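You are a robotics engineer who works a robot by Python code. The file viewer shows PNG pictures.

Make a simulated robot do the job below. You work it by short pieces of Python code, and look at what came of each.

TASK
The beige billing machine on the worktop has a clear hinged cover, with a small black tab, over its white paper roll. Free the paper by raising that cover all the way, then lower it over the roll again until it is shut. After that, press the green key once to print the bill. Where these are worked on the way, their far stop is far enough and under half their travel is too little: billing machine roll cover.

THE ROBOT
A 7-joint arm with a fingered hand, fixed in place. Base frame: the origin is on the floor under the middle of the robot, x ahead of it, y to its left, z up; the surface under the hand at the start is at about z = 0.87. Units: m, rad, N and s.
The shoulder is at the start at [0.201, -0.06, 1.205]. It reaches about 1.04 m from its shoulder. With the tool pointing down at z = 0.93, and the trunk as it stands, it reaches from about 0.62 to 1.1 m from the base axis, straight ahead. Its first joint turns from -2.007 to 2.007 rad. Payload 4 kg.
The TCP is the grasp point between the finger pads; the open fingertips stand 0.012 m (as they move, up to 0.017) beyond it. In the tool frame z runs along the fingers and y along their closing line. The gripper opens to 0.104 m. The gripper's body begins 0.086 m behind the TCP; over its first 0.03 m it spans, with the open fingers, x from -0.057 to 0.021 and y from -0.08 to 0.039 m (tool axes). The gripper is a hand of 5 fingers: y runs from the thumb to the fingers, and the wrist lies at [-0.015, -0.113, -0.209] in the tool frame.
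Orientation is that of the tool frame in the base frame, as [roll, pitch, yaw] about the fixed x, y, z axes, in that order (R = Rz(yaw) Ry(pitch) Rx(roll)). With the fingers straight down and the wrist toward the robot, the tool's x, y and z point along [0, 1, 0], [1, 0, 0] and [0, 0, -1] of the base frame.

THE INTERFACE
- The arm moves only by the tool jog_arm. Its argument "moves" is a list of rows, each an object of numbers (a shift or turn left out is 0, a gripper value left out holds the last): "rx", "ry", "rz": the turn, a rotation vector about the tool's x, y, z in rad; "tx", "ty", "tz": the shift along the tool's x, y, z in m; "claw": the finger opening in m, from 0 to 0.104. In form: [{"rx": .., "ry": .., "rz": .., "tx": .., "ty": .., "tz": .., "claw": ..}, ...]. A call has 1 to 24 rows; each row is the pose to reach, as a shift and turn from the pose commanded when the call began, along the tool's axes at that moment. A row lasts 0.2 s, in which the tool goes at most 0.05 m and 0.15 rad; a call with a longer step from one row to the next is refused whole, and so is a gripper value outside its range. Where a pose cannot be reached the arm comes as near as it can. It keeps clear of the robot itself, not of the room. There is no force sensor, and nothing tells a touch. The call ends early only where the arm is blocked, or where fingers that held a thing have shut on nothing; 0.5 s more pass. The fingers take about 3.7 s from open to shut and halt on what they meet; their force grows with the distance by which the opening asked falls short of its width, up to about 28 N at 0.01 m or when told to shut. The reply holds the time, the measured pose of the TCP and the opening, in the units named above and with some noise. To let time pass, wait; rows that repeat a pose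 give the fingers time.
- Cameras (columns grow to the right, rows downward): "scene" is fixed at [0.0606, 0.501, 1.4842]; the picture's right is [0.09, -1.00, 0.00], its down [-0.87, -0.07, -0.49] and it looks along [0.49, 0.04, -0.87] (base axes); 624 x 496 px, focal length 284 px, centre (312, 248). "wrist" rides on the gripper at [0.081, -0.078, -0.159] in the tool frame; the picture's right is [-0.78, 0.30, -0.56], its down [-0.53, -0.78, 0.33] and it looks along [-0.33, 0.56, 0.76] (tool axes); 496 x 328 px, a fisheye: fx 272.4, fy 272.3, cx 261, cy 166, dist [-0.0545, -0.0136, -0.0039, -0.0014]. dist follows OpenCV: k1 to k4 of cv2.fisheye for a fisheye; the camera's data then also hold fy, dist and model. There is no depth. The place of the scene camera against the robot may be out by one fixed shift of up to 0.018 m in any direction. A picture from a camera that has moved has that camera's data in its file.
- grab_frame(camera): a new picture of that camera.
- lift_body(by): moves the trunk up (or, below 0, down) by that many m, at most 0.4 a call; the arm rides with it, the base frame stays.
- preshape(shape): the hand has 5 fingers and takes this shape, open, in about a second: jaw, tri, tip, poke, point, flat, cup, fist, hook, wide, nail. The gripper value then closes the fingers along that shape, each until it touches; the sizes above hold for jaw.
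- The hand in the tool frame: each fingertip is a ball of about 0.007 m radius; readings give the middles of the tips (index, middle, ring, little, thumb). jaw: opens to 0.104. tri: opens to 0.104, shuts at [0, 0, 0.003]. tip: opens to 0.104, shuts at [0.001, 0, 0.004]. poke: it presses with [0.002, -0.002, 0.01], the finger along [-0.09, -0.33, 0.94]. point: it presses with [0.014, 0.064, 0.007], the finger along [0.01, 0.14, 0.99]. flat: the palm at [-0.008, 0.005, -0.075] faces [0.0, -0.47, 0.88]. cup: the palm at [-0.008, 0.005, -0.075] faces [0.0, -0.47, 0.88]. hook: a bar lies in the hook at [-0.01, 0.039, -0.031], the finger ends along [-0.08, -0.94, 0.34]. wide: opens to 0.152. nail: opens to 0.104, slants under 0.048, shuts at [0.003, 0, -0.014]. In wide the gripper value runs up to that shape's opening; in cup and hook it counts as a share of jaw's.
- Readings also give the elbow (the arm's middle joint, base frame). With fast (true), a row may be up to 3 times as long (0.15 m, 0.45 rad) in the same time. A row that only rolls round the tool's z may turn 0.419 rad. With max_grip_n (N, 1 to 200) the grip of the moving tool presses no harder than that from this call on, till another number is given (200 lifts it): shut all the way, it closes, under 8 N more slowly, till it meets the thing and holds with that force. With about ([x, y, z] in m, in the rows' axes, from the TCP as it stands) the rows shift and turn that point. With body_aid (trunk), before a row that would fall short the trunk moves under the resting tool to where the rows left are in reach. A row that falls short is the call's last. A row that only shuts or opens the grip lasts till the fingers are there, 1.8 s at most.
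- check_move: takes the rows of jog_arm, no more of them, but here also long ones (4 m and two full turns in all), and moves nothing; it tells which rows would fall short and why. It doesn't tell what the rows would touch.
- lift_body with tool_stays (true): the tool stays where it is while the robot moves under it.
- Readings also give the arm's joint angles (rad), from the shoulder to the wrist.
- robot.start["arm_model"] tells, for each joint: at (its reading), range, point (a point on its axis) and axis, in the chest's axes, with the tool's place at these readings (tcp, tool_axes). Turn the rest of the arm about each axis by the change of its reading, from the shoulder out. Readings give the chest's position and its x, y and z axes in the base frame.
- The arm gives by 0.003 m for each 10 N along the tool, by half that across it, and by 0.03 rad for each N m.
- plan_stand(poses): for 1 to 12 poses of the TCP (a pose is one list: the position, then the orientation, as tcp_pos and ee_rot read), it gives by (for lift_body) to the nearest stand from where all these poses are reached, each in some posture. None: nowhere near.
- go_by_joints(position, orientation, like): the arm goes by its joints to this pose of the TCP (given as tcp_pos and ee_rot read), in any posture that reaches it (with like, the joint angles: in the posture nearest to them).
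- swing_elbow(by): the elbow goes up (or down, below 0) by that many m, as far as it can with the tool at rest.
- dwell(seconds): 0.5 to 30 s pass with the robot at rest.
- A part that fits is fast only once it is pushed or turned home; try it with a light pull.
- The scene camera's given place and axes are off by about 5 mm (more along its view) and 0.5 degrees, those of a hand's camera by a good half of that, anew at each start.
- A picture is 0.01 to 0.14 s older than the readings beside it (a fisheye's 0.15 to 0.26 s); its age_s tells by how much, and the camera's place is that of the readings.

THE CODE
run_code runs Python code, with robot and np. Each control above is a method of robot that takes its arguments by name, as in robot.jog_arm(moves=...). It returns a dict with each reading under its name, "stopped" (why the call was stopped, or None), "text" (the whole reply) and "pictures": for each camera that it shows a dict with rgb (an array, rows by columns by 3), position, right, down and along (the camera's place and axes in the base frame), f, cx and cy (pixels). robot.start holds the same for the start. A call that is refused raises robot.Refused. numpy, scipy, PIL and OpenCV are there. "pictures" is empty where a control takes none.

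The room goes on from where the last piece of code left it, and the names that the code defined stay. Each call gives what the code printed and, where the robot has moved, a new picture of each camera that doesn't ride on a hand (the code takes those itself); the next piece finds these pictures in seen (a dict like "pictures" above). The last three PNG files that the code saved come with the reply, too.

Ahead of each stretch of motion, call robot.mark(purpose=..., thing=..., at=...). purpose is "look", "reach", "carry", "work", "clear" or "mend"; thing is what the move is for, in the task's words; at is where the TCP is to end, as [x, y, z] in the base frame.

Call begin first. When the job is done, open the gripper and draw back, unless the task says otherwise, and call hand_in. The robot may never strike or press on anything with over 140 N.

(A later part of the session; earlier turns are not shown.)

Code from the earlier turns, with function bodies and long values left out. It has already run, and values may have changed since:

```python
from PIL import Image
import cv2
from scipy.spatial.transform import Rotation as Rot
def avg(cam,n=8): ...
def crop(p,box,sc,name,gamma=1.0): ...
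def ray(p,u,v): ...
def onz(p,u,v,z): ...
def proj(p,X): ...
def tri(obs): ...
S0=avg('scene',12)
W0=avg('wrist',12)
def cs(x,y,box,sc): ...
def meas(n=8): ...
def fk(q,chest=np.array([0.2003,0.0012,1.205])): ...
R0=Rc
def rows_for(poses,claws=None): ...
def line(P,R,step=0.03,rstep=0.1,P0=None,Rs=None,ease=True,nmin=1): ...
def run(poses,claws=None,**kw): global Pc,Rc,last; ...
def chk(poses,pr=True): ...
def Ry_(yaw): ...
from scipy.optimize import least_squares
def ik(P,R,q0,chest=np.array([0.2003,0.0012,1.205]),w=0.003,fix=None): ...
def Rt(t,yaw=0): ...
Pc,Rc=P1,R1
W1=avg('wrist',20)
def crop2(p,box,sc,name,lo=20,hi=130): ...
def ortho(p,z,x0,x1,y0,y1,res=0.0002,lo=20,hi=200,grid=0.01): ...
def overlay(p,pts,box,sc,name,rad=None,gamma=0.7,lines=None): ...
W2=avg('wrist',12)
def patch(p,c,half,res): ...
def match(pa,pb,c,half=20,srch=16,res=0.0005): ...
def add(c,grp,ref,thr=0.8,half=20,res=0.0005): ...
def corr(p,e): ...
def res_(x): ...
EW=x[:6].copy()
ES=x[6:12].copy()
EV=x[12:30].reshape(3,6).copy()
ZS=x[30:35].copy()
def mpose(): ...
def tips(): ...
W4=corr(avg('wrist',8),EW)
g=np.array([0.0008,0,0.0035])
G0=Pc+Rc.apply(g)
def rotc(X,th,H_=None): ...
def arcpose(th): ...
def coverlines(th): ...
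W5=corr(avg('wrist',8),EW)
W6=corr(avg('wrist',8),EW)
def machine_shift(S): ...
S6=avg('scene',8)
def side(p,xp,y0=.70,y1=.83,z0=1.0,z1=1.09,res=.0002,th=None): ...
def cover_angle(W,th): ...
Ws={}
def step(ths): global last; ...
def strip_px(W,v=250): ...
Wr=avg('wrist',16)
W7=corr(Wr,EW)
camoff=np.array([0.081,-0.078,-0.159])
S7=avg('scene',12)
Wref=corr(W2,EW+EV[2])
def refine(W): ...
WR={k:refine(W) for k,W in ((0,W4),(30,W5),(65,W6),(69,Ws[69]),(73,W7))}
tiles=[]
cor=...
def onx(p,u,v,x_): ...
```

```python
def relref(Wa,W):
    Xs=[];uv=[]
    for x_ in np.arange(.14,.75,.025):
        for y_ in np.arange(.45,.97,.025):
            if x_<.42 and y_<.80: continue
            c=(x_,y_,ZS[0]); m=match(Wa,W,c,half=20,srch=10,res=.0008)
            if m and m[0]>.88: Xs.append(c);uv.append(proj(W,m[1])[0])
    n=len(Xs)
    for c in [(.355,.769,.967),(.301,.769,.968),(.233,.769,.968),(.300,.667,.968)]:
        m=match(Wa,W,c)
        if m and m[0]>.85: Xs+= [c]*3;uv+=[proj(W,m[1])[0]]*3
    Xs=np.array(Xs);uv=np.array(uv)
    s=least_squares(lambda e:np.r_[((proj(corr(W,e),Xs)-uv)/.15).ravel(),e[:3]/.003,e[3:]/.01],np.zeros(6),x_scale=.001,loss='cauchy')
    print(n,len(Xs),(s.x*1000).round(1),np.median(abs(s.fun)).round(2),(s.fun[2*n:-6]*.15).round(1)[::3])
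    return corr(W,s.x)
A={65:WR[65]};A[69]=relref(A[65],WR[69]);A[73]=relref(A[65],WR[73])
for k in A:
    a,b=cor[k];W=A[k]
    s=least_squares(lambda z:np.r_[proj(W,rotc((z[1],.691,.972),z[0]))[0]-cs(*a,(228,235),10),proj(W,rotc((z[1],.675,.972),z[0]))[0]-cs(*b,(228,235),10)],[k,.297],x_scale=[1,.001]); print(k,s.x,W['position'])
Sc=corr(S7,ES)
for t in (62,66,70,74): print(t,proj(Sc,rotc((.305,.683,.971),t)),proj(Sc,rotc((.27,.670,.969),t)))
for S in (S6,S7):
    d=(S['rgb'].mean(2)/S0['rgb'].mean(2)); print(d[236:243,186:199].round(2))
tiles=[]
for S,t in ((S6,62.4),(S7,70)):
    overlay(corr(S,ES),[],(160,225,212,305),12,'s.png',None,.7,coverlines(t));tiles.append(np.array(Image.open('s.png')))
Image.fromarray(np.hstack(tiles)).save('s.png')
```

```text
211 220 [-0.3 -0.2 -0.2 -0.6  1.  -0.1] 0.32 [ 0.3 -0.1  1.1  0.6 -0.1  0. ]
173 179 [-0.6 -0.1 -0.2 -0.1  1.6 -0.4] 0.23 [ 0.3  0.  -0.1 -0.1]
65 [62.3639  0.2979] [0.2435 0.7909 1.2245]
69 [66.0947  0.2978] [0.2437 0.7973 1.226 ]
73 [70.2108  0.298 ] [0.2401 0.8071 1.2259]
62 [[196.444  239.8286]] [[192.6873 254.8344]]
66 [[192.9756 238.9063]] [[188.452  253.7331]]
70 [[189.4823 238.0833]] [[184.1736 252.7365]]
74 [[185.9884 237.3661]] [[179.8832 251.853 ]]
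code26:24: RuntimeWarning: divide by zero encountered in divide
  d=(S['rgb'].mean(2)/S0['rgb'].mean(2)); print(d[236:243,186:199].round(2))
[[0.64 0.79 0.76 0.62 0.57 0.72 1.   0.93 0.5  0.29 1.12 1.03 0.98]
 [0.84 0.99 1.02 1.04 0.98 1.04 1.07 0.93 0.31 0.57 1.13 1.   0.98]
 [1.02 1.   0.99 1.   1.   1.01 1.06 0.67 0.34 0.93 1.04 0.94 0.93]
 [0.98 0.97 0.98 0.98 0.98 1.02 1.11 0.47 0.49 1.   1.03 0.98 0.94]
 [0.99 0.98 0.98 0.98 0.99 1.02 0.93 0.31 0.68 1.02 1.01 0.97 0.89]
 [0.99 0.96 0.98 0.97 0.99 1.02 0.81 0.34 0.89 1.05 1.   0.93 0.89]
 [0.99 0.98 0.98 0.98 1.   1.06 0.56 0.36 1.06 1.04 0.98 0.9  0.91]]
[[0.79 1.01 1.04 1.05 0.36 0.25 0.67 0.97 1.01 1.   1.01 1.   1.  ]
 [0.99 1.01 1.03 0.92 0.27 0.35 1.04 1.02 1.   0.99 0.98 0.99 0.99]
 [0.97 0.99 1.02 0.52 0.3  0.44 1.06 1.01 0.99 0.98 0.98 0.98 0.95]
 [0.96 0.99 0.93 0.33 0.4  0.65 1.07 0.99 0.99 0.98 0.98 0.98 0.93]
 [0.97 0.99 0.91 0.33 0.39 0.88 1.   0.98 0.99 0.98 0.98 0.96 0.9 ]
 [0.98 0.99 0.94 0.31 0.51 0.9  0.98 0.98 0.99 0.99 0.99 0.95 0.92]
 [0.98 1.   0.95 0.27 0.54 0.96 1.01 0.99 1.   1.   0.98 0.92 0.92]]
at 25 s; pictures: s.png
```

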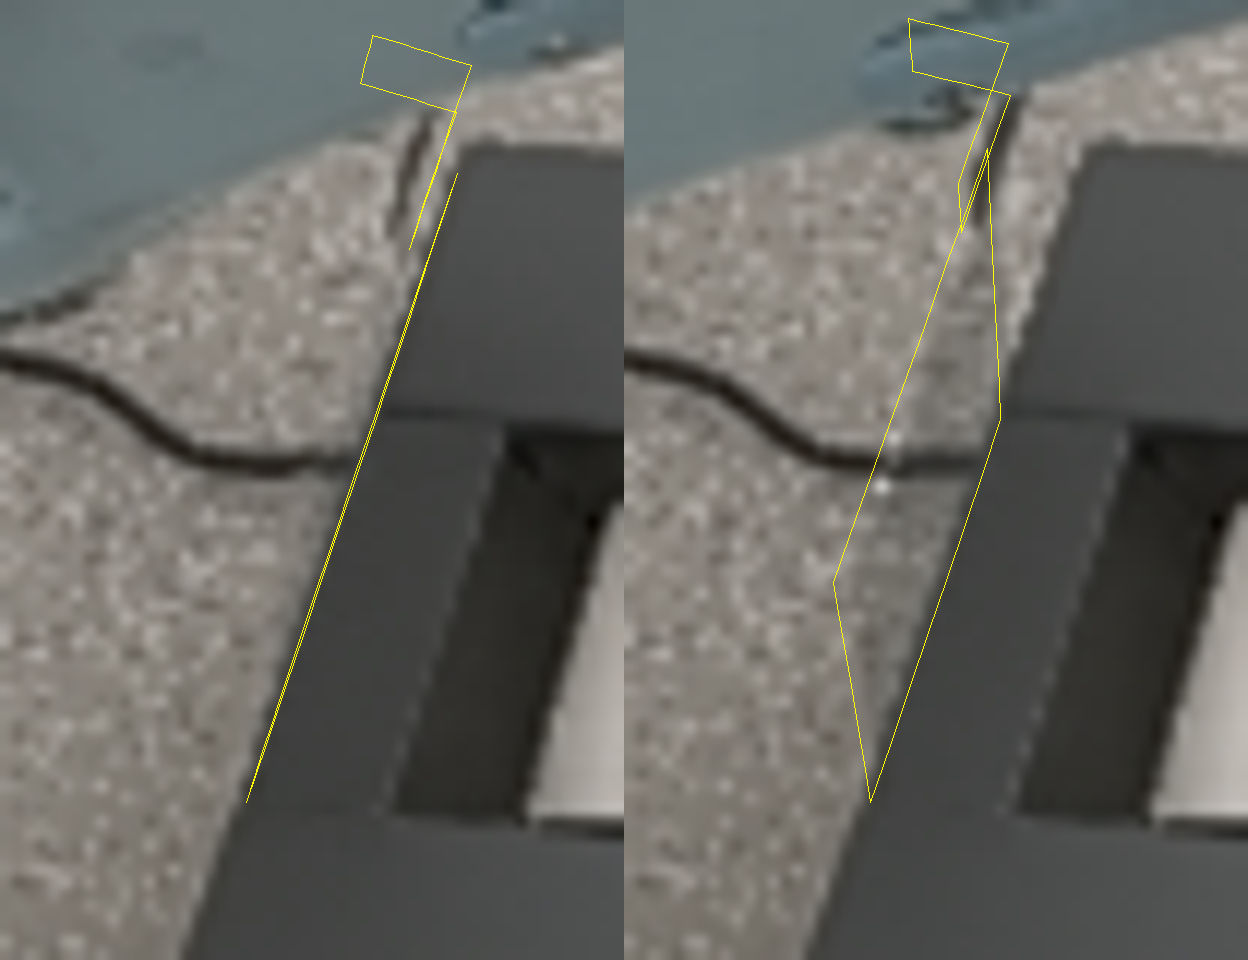

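```python
last=robot.dwell(seconds=0.5);print(last['text'])
W8=corr(avg('wrist',8),EW);S8=avg('scene',8)
crop2(W8,(215,170,305,265),11,'w.png',10,170)
def scene_row(S,r=239):
    d=(S['rgb'][r-1:r+2,170:199].mean(2)/S0['rgb'][r-1:r+2,170:199].mean(2)); return d.round(2)
print(scene_row(S8))
overlay(corr(S8,ES),[],(160,225,212,305),12,'s.png',None,.7,coverlines(70))
```

```text
time_s: 25.8
tcp_pos: [0.3209, 0.7559, 1.0553]
ee_rot: [-3.141, -0.183, 1.573]
width: 0.0017
shape: tip
fingertips: [[0.0031, -0.0009, 0.0011], [-0.0084, -0.002, -0.059], [-0.0251, -0.0055, -0.0662], [-0.0367, -0.0059, -0.0698], [-0.0059, -0.0027, 0.0014]]
joint angles: [-1.33, 1.169, 0.635, 0.845, -1.297, 1.339, 2.061]
elbow: [0.2742, 0.3363, 1.3384]
trunk travel left (down, up): [-0.74, 0.17]
chest position: [0.2008, 0.0019, 1.2039]
chest axes: [[1.0, 0.0, -0.0004], [0.0, 1.0, -0.0013], [0.0004, 0.0013, 1.0]]
[[0.98 1.   0.98 1.04 0.98 0.98 0.98 0.97 0.97 0.96 0.96 0.98 0.98 0.98
  0.98 0.98 0.97 0.97 1.01 0.94 0.33 0.32 0.92 1.   0.98 0.98 0.97 0.97
  0.95]
 [1.07 0.98 0.97 0.97 0.97 0.97 0.97 0.96 0.96 0.96 0.98 0.97 0.97 0.97
  0.97 0.97 0.96 0.98 1.01 0.53 0.36 0.64 1.08 1.   0.98 0.99 0.99 0.98
  0.92]
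 [0.97 0.97 0.96 0.97 0.98 0.97 0.98 0.97 0.97 0.96 0.97 0.97 0.97 0.97
  0.98 0.97 0.97 0.99 1.03 0.4  0.34 0.84 1.01 0.98 0.98 0.98 0.98 0.97
  0.91]]
at 26 s; pictures: scene, w.png, s.png
```

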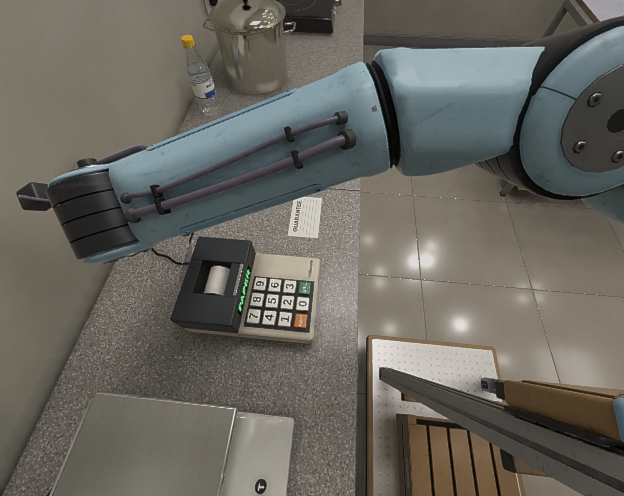

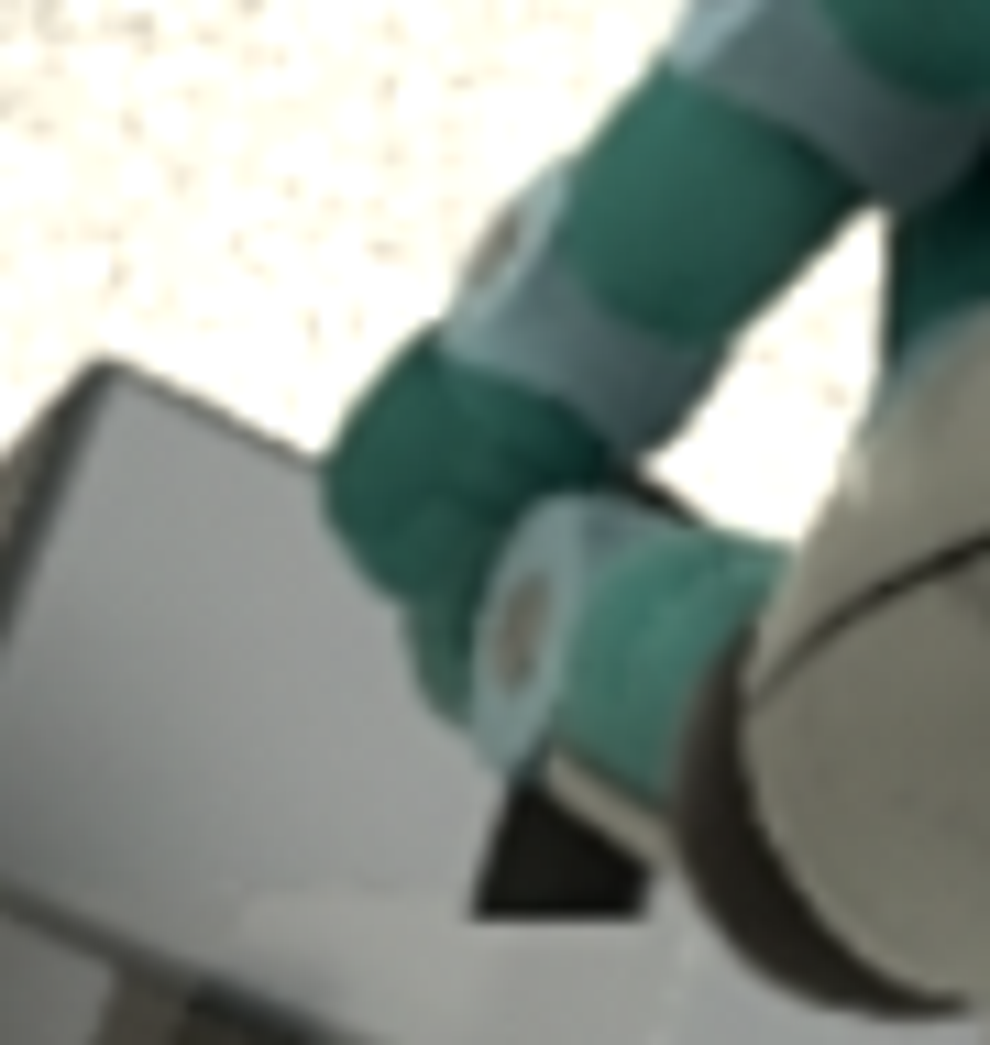

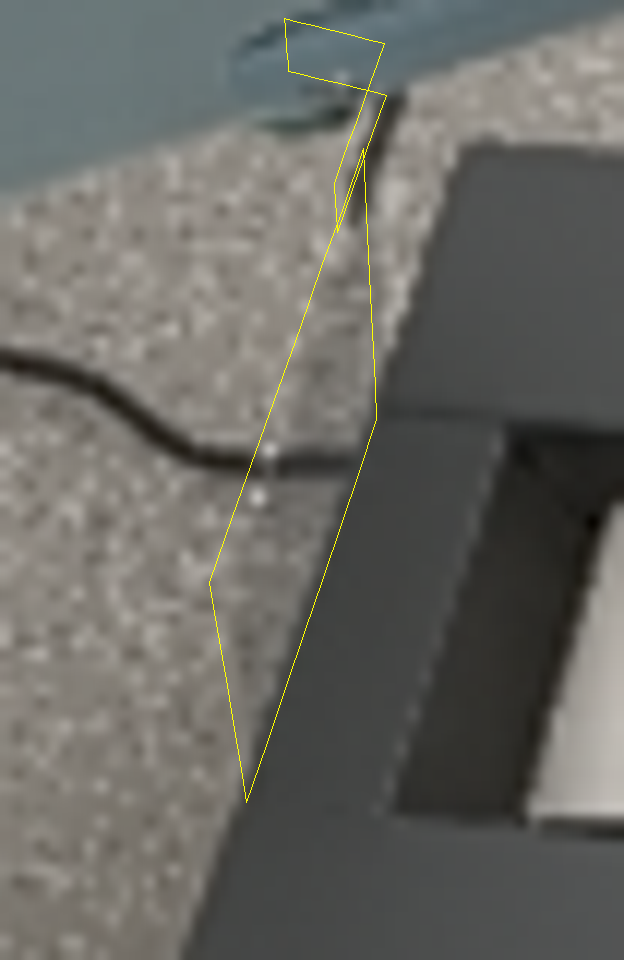

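```python
def onplane(p,u,v,P,n):
    d=ray(p,u,v); return p['position']+d*((P-p['position'])@n)/(d@n)
# camera in the tool frame
Wt=dict(W2);Rm=Rot.from_euler('xyz',[-3.14,-0.345,1.571])
Wt['position']=camoff.copy()
for k in ('right','down','along'): Wt[k]=R0.inv().apply(W0[k])
Wt=corr(Wt,EW)
def toolpt(uv,z): return onplane(Wt,*uv,np.array([0,0,z]),np.array([0,0,1.]))
print('69 idx',toolpt(cs(472,385,(215,170),11),.0038),'thumb',toolpt(cs(432,590,(215,170),11),.0025))
print('0 idx',toolpt(cs(545,350,(190,160),8),.0038),'thumb',toolpt(cs(508,512,(190,160),8),.0025))
print('open idx',toolpt(cs(570,333,(190,160),8),.0043),'thumb',toolpt(cs(473,613,(190,160),8),.0032))
# strip / fin in the tool frame, from the strip's corners
for k,(a,b) in list(cor.items())[:4]:
    P,R=arcpose(k)
    def T(X,d): return R.inv().apply(rotc(np.array(X)+[d[0],d[1],d[2]],k)-P)
    s=least_squares(lambda d:np.r_[proj(Wt,T((.298,.691,.972),d))[0]-cs(*a,(228,235),10),proj(Wt,T((.298,.675,.972 if k==0 else .970),d))[0]-cs(*b,(228,235),10),d*100],np.zeros(3),x_scale=.001)
    print(k,(s.x*1000).round(1),s.fun[:4].round(1))
def f(d):
    o=[]
    for k,(a,b) in list(cor.items())[:4]:
        P,R=arcpose(k);T=lambda X:R.inv().apply(rotc(np.array(X)+d[:3],k)-P)
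        o+=[proj(Wt,T((.298,.691,.972)))[0]-cs(*a,(228,235),10),proj(Wt,T((.298,.675,.972 if k==0 else .972-d[3])))[0]-cs(*b,(228,235),10)]
    return np.concatenate(o)
s=least_squares(f,np.zeros(4),x_scale=.001);print(s.x*1000,s.fun.round(1))
tiles=[]
for W in (W4,W5,W6,Ws[69]):
    crop2(W,(228,185,288,260),9,'t.png',0,130);tiles.append(np.array(Image.open('t.png')))
Image.fromarray(np.vstack([np.hstack(tiles[:2]),np.hstack(tiles[2:])])).save('t.png')
```

```text
69 idx [0.0032 0.0081 0.0038] thumb [ 0.0016 -0.0069  0.0025]
0 idx [0.0034 0.0091 0.0038] thumb [ 0.0021 -0.0075  0.0025]
open idx [0.0013 0.0123 0.0043] thumb [ 0.0016 -0.0173  0.0032]
0 [ 1.6  0.  -4.9] [-0.6  0.2  0.6 -0.2]
30 [ 1.5  0.8 -4.2] [-0.3 -0.6  0.3  0.6]
65 [ 1.4  2.3 -3.8] [-0.5 -0.6  0.4  0.6]
69 [ 1.3  2.5 -3.7] [-0.5 -0.5  0.5  0.4]
[ 0.6936  0.2397 -2.6812  0.4109] [-0.8  0.5  0.6  0.2 -0.4 -0.2 -0.1  0.3  0.2 -0.4 -0.1  0.   0.3 -0.3
  0.1 -0.3]
at 26 s; pictures: t.png
```

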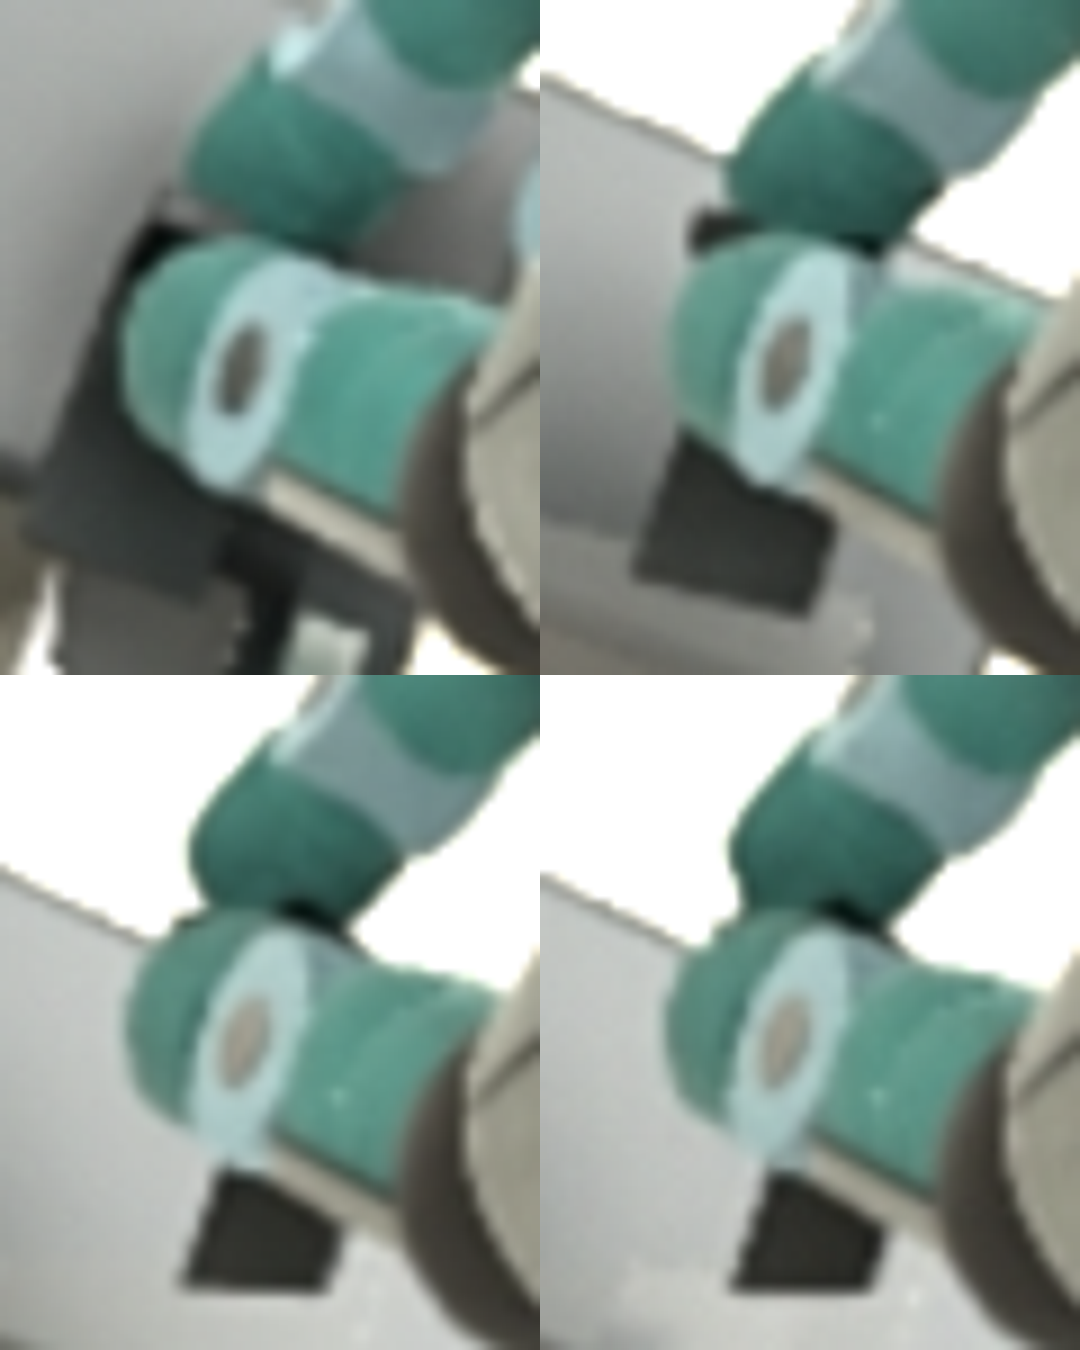

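```python
Gold=rotc(G0,68.8)
n_=np.array([0,np.sin(np.radians(69)),np.cos(np.radians(69))]); r_=np.array([0,-n_[2],n_[1]])
Gnew=Gold-0.0035*n_-0.001*r_
H=np.array([0,0.7675,0.9655])
G0=rotc(Gnew,-69);G0[0]=0.3232;print(G0)
def arcpose(th):
    t=20-0.13*th if th<69 else 11.03
    R=Rt(t,-5*min(1,th/69)); return (rotc(G0,th)-R.apply(g),R)
robot.mark(purpose='mend',thing='black tab of the roll cover (grip it deeper)',at=arcpose(69)[0].tolist())
ps=[(Pc,Rc)]+line(*arcpose(69),nmin=3)
run(ps,0.013)
W9=corr(avg('wrist',8),EW);S9=avg('scene',8)
crop2(W9,(215,170,305,265),11,'w.png',10,170)
def scene_u(S,r=239):
    d=(S['rgb'][r-1:r+2,150:199].mean(2)/S0['rgb'][r-1:r+2,150:199].mean(2)).mean(0); i=d.argmin(); w_=np.clip(.97-d[i-3:i+4],0,1); return 150+i+(w_*np.arange(-3,4)).sum()/w_.sum()
print(scene_u(S6),scene_u(S8),scene_u(S9))
```

```text
[0.3232 0.6805 0.9767]
time_s: 27.5
tcp_pos: [0.3238, 0.7457, 1.0532]
ee_rot: [-3.141, -0.191, 1.481]
width: 0.0154
shape: tip
fingertips: [[0.0012, 0.0148, 0.0049], [-0.0081, -0.0035, -0.0479], [-0.0251, -0.0072, -0.0561], [-0.0363, -0.0089, -0.0617], [-0.0002, -0.015, 0.0031]]
joint angles: [-1.335, 1.168, 0.621, 0.85, -1.276, 1.381, 2.14]
elbow: [0.2676, 0.3345, 1.3382]
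joints allow a turn about the tool's z of: [0.349, -1.571]
trunk travel left (down, up): [-0.74, 0.17]
chest position: [0.201, 0.0018, 1.2039]
chest axes: [[1.0, 0.0, -0.0005], [0.0, 1.0, -0.0012], [0.0005, 0.0012, 1.0]]
cmd [0.3231 0.7453 1.054 ] [ 3.1416 -0.1925  1.4835] stopped: None
155.79778113016357 190.01400942749626 189.26379153354637
at 27 s; pictures: scene, w.png
```

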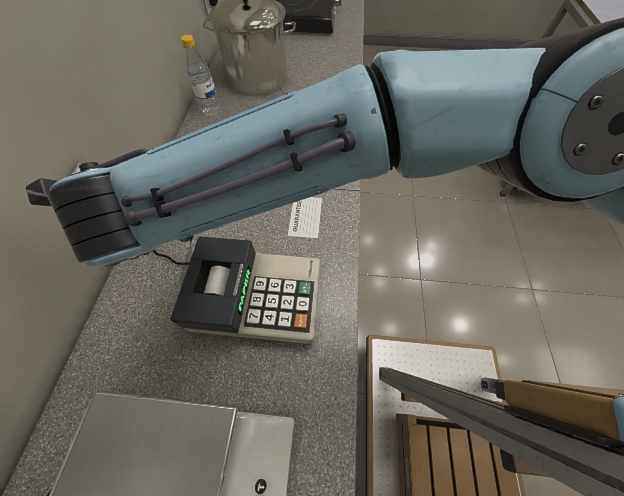

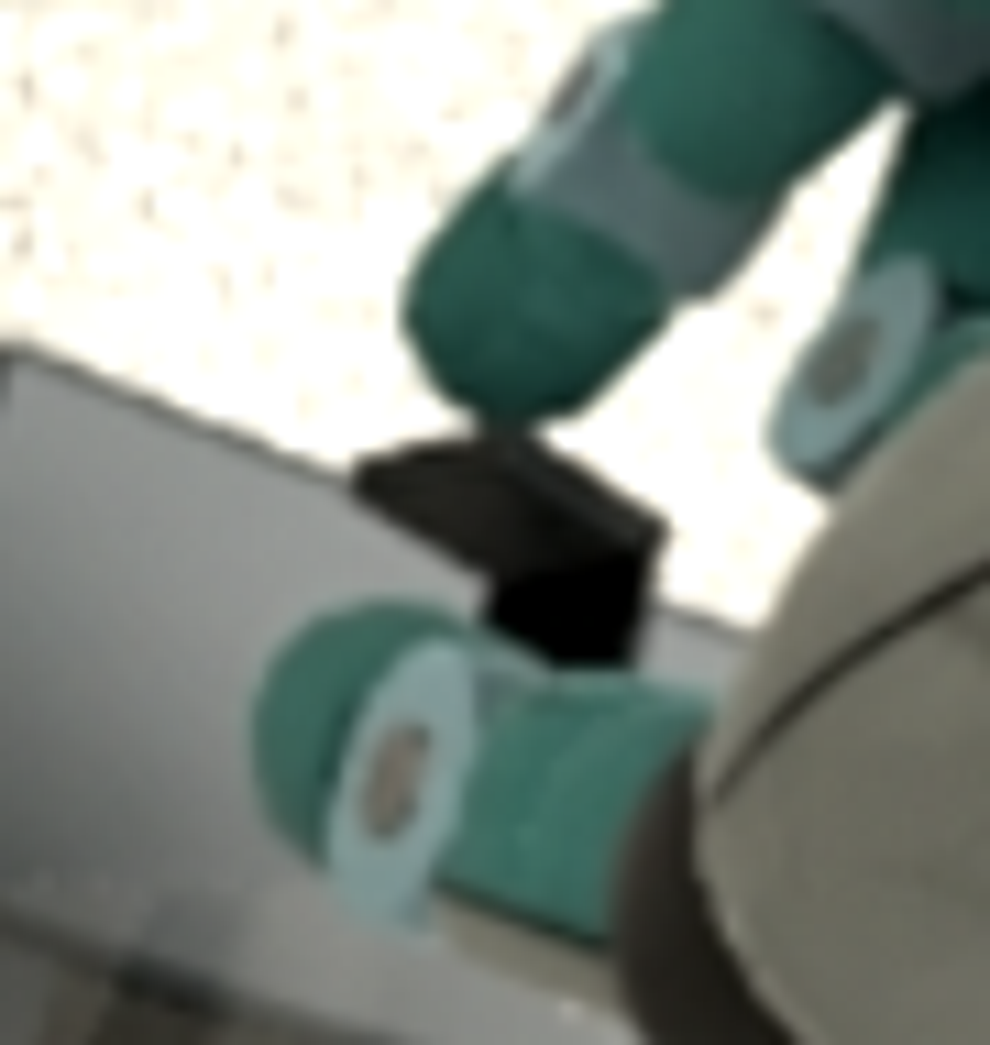

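```python
run([arcpose(68),arcpose(67),arcpose(67)],[0.013,0.013,0.0],max_grip_n=10)
W10=corr(avg('wrist',8),EW);S10=avg('scene',8)
crop2(W10,(215,170,305,265),11,'w.png',10,170)
def scene_u(S,r=241,u0=183):
    d=(S['rgb'][r-1:r+2,u0-3:202].mean(2)/S0['rgb'][r-1:r+2,u0-3:202].mean(2)).mean(0); i=3+d[3:-3].argmin(); w_=np.clip(.97-d[i-3:i+4],0,1); return u0-3+i+(w_*np.arange(-3,4)).sum()/w_.sum()
print([scene_u(S) for S in (S6,S8,S9,S10)])
tiles=[]
for S in (S9,S10):
    crop2(S,(165,220,205,270),16,'s.png',20,170);tiles.append(np.array(Image.open('s.png')))
Image.fromarray(np.hstack(tiles)).save('s.png')
```

```text
time_s: 30.0
tcp_pos: [0.3234, 0.7413, 1.0532]
ee_rot: [-3.138, -0.196, 1.482]
width: 0.0025
shape: tip
fingertips: [[0.0009, 0.0088, 0.0043], [-0.0087, -0.0026, -0.0547], [-0.0244, -0.0081, -0.0611], [-0.0358, -0.0085, -0.0669], [-0.0001, -0.0062, 0.002]]
joint angles: [-1.314, 1.164, 0.654, 0.887, -1.309, 1.379, 2.169]
elbow: [0.2772, 0.3339, 1.342]
joints allow a turn about the tool's z of: [0.349, -1.571]
trunk travel left (down, up): [-0.74, 0.17]
chest position: [0.2013, 0.0014, 1.2059]
chest axes: [[1.0, 0.0, -0.0006], [0.0, 1.0, -0.0012], [0.0006, 0.0012, 1.0]]
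cmd [0.3231 0.7424 1.0532] [-3.1416 -0.197   1.4861] stopped: None
[np.float64(192.88096012933445), np.float64(189.65884190547663), np.float64(189.49323236230438), np.float64(190.84129799520795)]
at 30 s; pictures: scene, w.png, s.png
```

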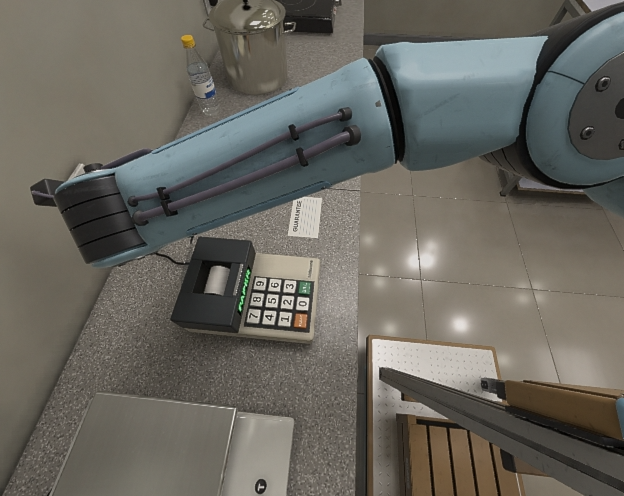

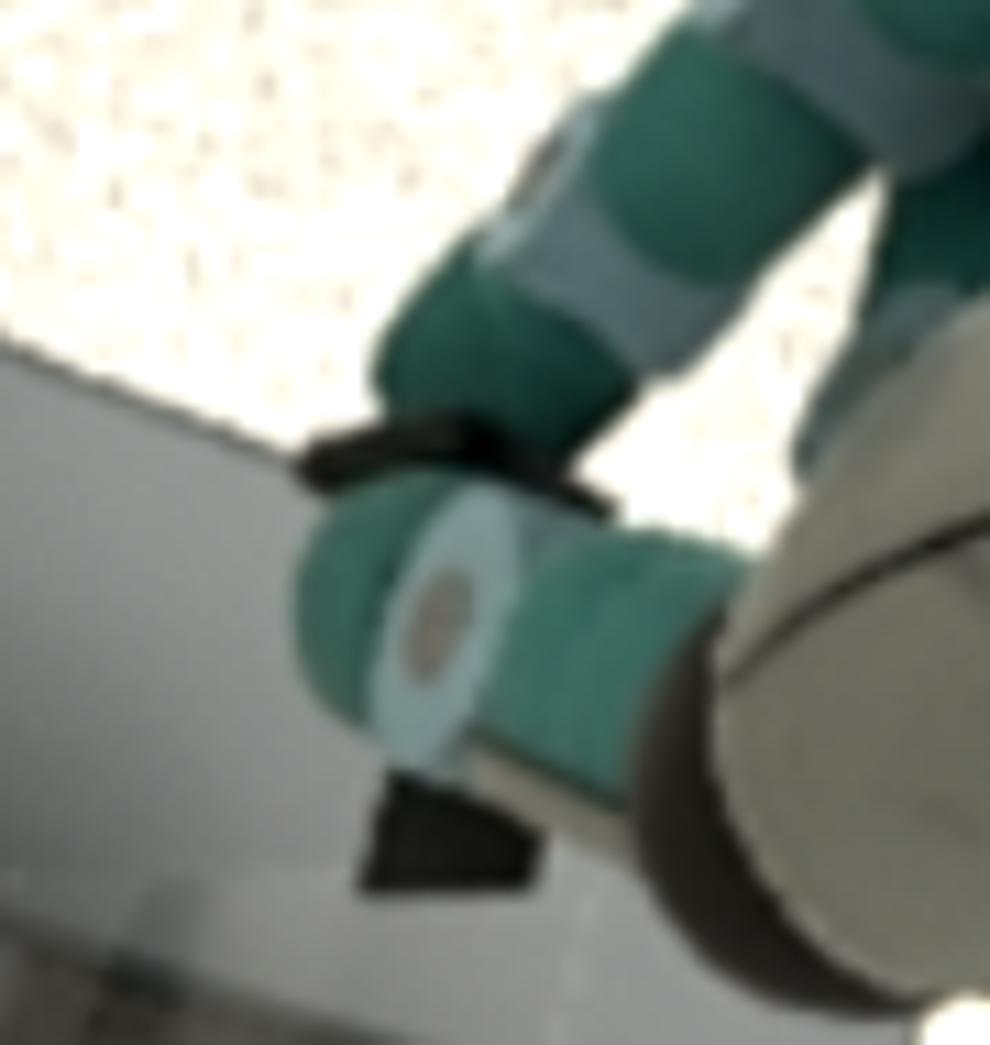

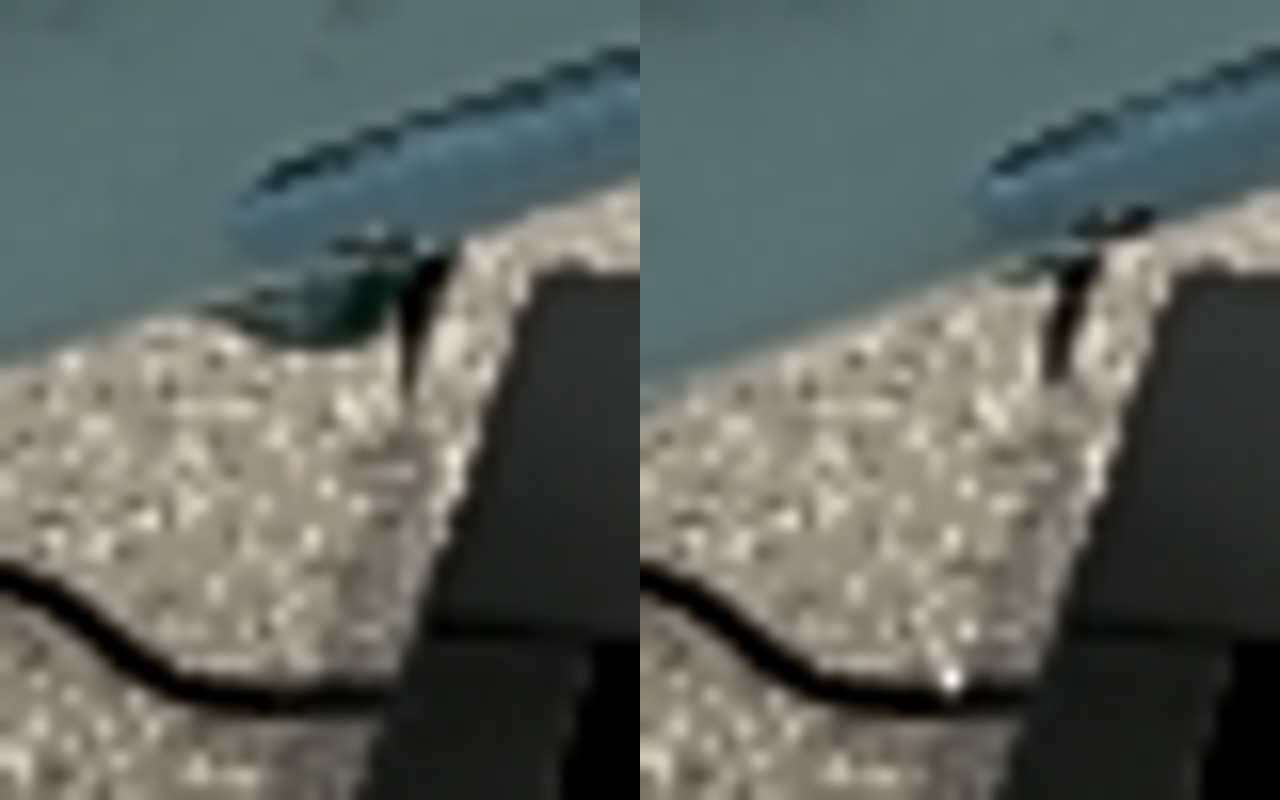

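```python
from scipy.optimize import brentq
sh=np.array([0.2008,-0.0593,1.205]);wr=np.array([-0.015,-0.113,-0.209])
def arcpose(th):
    yaw=np.interp(th,[0,69,80,100,110],[0,-5,-5,2,5]); t=20-0.13*th if th<69 else np.interp(th,[69,85],[11.03,8])
    G=rotc(G0,th); dist=lambda t:np.linalg.norm(G+Rt(t,yaw).apply(wr-g)-sh)-0.790
    if dist(t)>0: t=brentq(dist,t,50)
    R=Rt(t,yaw); return (G-R.apply(g),R)
for t in range(70,111,5): print(t,arcpose(t)[0],arcpose(t)[1].as_euler('xyz',degrees=True).round(1))
chk([arcpose(t) for t in range(70,111,5)])
def step(ths):
    import io,contextlib
    with contextlib.redirect_stdout(io.StringIO()): run([arcpose(t) for t in ths])
    th=ths[-1];W=corr(avg('wrist',4),EW);Ws[th]=W;S=avg('scene',6);Ss[th]=S
    P,R=mpose()
    print(th,'dev mm',((P-Pc)*1000).round(1),(R*Rc.inv()).as_rotvec().round(3),last['width'],last['fingertips'][0],last['fingertips'][4],last['stopped'],last['joint angles'],machine_shift(S))
    crop2(W,(215,170,305,270),8,'w.png',10,170);a=np.array(Image.open('w.png'))
    overlay(corr(S,ES),[],(140,215,220,295),10,'w.png',None,.7,coverlines(th)[:1]);b=np.array(Image.open('w.png'))
    Image.fromarray(np.hstack([a,b])).save('w.png')
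def scene_angle(S,th):
    Sc=corr(S,ES);ts=np.arange(th-9,th+6,0.1);rat=(S['rgb'].mean(2)/np.maximum(S0['rgb'].mean(2),1)).astype(np.float32);b=0
    for x_ in (.302,.304,.306):
        uv=proj(Sc,np.array([rotc((x_,.683,.9695),t) for t in ts])).astype(np.float32);b=b+cv2.remap(rat,uv[:,:1],uv[:,1:],cv2.INTER_LINEAR).ravel()/3
    w_=np.clip(.8-b,0,1);return round((w_*ts).sum()/w_.sum(),2),round(w_.sum(),1)
Ss={}
print([scene_angle(S,68) for S in (S6,S8,S9,S10)])
robot.mark(purpose='work',thing='billing machine roll cover (raise it to its far stop)',at=arcpose(90)[0].tolist())
step([69,72,74.5,76]);print(scene_angle(Ss[76],76),strip_px(W10,248),strip_px(Ws[76],248))
```

```text
70 [0.3231 0.7468 1.0544] [180.  -10.8  85. ]
75 [0.3231 0.7544 1.0558] [180.   -9.9  85. ]
80 [0.3231 0.7621 1.0565] [180.   -8.9  85. ]
85 [0.3231 0.7698 1.0565] [180.   -9.   86.8]
90 [0.3232 0.7773 1.0558] [180.  -10.1  88.5]
95 [0.3232 0.7848 1.0545] [180.  -11.2  90.2]
100 [0.3233 0.7921 1.0525] [-180.   -12.3   92. ]
105 [0.3233 0.7993 1.0499] [-180.   -13.4   93.5]
110 [0.3233 0.8062 1.0466] [180.  -14.6  95. ]
every row is in reach
[(np.float64(65.85), np.float32(5.1)), (np.float64(69.59), np.float32(8.3)), (np.float64(70.87), np.float32(29.1)), (np.float64(68.18), np.float32(8.8))]
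76 dev mm [-0.1 -0.8 -0.7] [-0.001 -0.002 -0.002] 0.0034 [0.002, 0.0092, 0.0035] [0.0013, -0.0048, 0.0018] None [-1.36, 1.223, 0.649, 0.728, -1.297, 1.428, 2.068] [[0.0, -0.0], [-0.0, -0.0], [-0.0, -0.1], [-0.0, -0.0]]
(np.float64(77.71), np.float32(17.3)) (np.float64(248.2), np.float64(274.9)) (np.float64(249.3), np.float64(274.9))
at 31 s; pictures: scene, w.png
```

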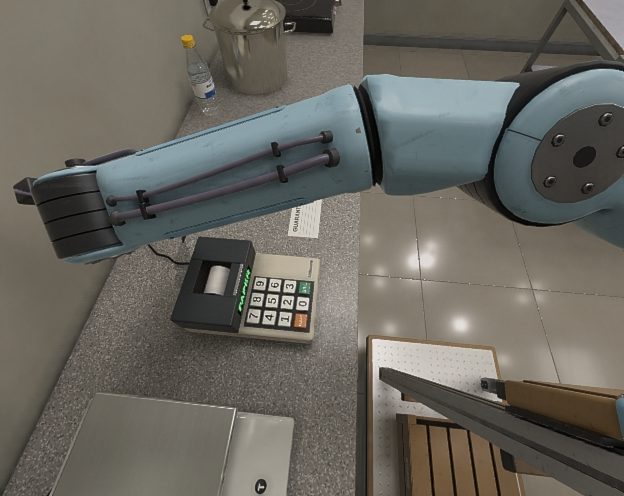

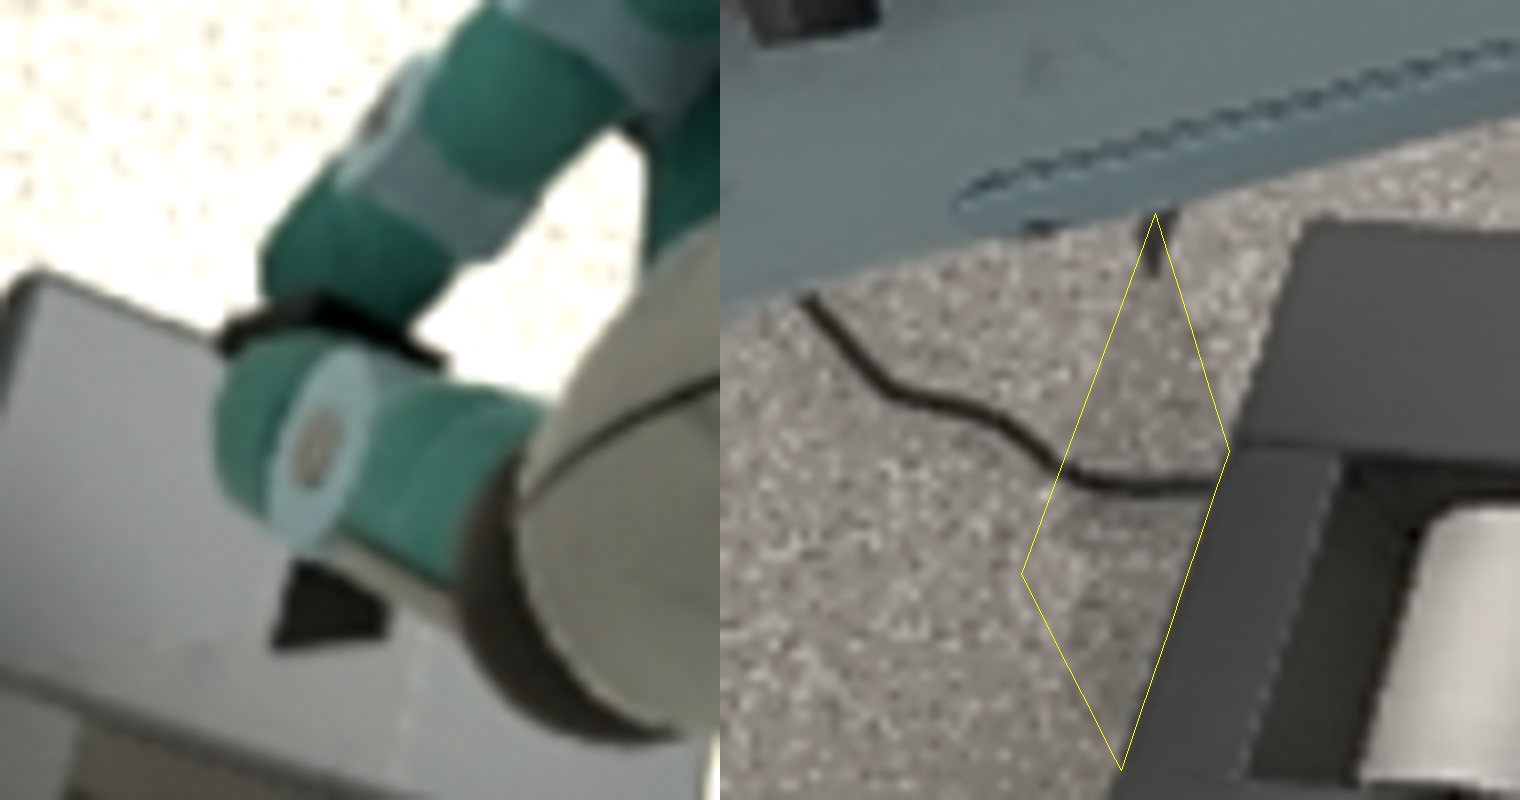

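```python
def left_edge(W,v=247):
    from scipy.interpolate import CubicSpline
    b=W['rgb'][v-1:v+1,240:266].mean((0,2));u=np.arange(243,262,.1);return round(float(u[CubicSpline(np.arange(240,266),b)(u,1).argmin()]),1)
prev=left_edge(Ws[76]);print(left_edge(W10),prev)
for th in (80,84,88):
    step([th-2,th]); e=left_edge(Ws[th]); print(e)
    if abs(e-prev)>1.5 or last['stopped']: break
    prev=e
```

```text
248.4 249.6
80 dev mm [-0.3 -0.1  0. ] [-0.    -0.002 -0.004] 0.0034 [0.002, 0.0092, 0.0035] [0.0013, -0.0048, 0.0018] None [-1.388, 1.26, 0.646, 0.63, -1.292, 1.456, 2.009] [[0.0, -0.0], [-0.0, -0.0], [-0.0, -0.1], [-0.0, -0.0]]
250.3
84 dev mm [ 0.6 -0.  -0.5] [-0.004 -0.001 -0.002] 0.0034 [0.002, 0.0092, 0.0035] [0.0013, -0.0048, 0.0018] None [-1.401, 1.283, 0.646, 0.576, -1.293, 1.454, 1.958] [[0.0, -0.0], [-0.0, -0.0], [-0.0, -0.0], [-0.0, 0.0]]
250.9
88 dev mm [ 0.1 -0.4 -1. ] [-0.009  0.002 -0.002] 0.0034 [0.002, 0.0092, 0.0035] [0.0013, -0.0048, 0.0018] None [-1.401, 1.286, 0.646, 0.567, -1.295, 1.428, 1.941] [[0.0, -0.0], [-0.0, -0.0], [-0.0, -0.0], [-0.0, 0.0]]
251.7
at 34 s; pictures: scene, w.png
```

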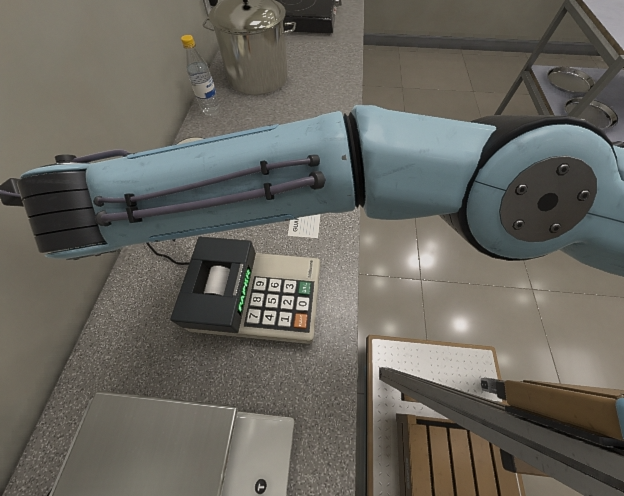

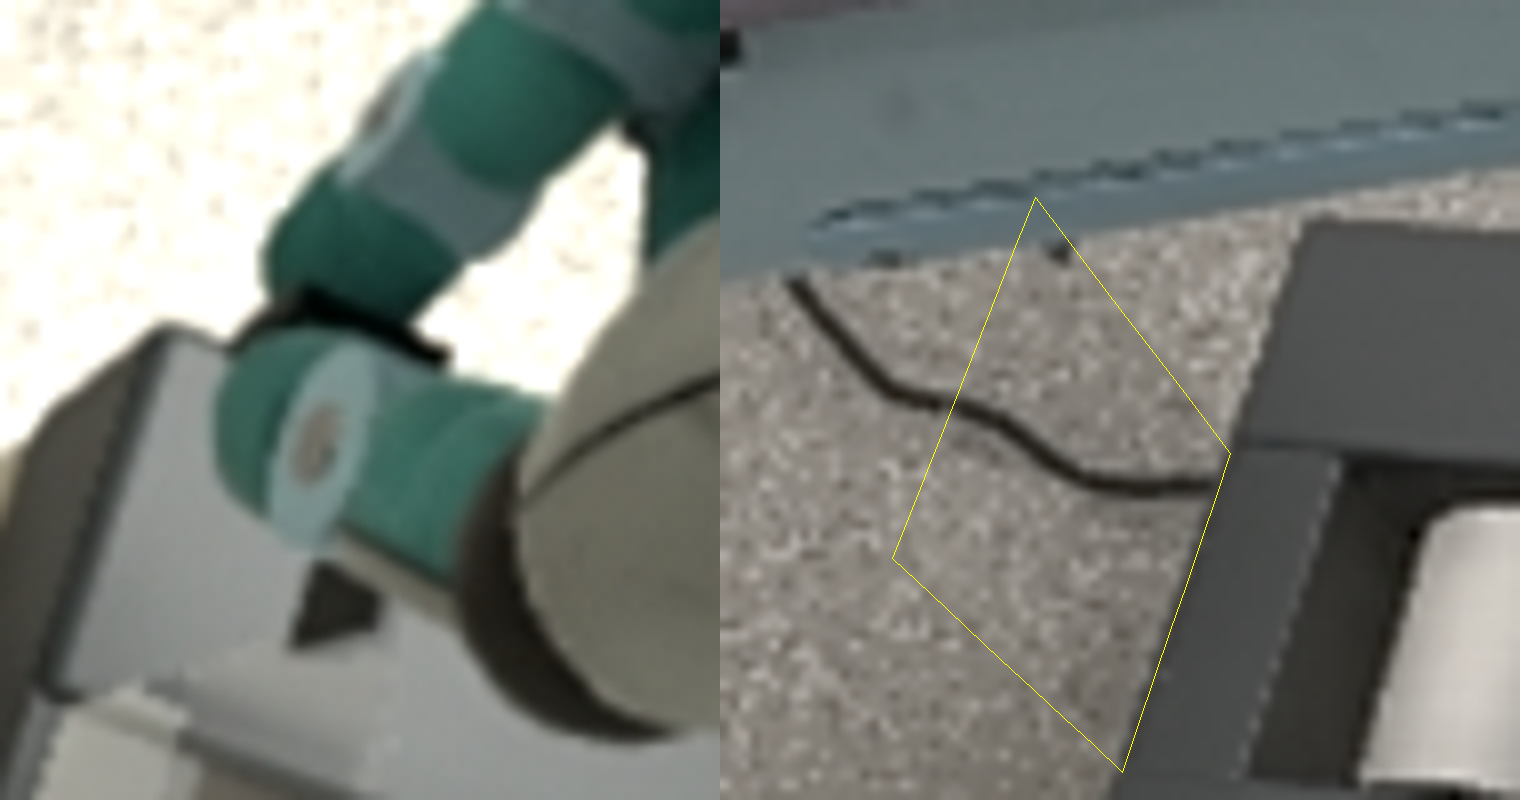

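```python
for th in (92,96):
    step([th-2,th]); e=left_edge(Ws[th]); print(e)
    if abs(e-prev)>1.5 or last['stopped']: break
    prev=e
```

```text
92 dev mm [-0.7  2.  -0.4] [-0.004 -0.003 -0.004] 0.0033 [0.002, 0.0092, 0.0035] [0.0013, -0.0048, 0.0018] None [-1.403, 1.288, 0.641, 0.567, -1.304, 1.398, 1.936] [[0.0, -0.0], [-0.0, -0.0], [-0.0, -0.0], [-0.0, 0.0]]
252.6
96 dev mm [ 0.3  0.3 -0.3] [-0.001 -0.001 -0.004] 0.0017 [0.001, 0.0091, 0.0036] [0.0013, -0.0048, 0.0018] None [-1.398, 1.288, 0.641, 0.574, -1.309, 1.367, 1.934] [[0.0, -0.0], [-0.0, -0.0], [-0.0, -0.0], [-0.0, 0.0]]
253.7
at 35 s; pictures: scene, w.png
```

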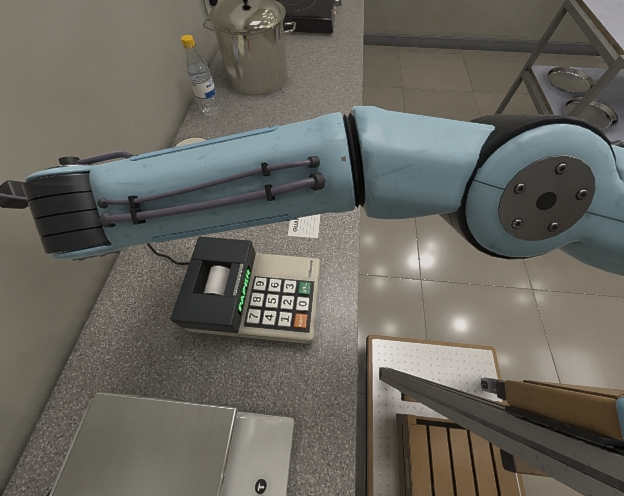

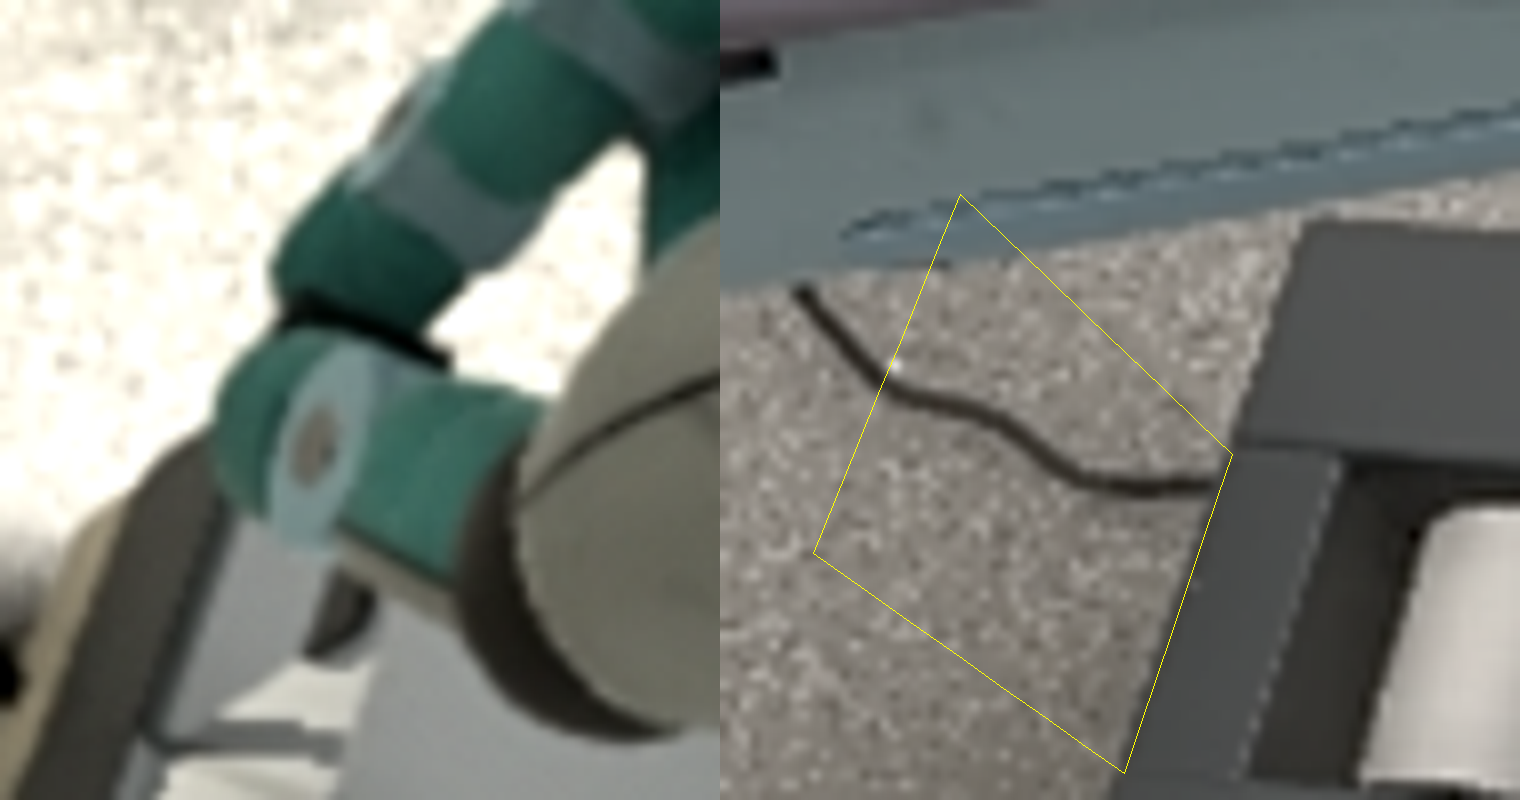

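```python
step([98,100]); print(left_edge(Ws[100]))
def sheet(keys):
    tiles=[]
    for k in keys:
        crop2(Ws[k],(232,185,282,260),8,'t.png',0,150);tiles.append(np.array(Image.open('t.png')))
    Image.fromarray(np.hstack(tiles)).save('t.png')
sheet([88,92,96,100])
```

```text
100 dev mm [-0.5 -0.  -0.5] [-0.007  0.001 -0.004] 0.0016 [0.001, 0.0091, 0.0036] [0.0021, -0.0055, 0.0022] None [-1.401, 1.297, 0.642, 0.557, -1.311, 1.344, 1.911] [[0.0, -0.0], [-0.0, -0.0], [-0.0, -0.0], [-0.0, 0.0]]
255.1
at 36 s; pictures: scene, w.png, t.png
```

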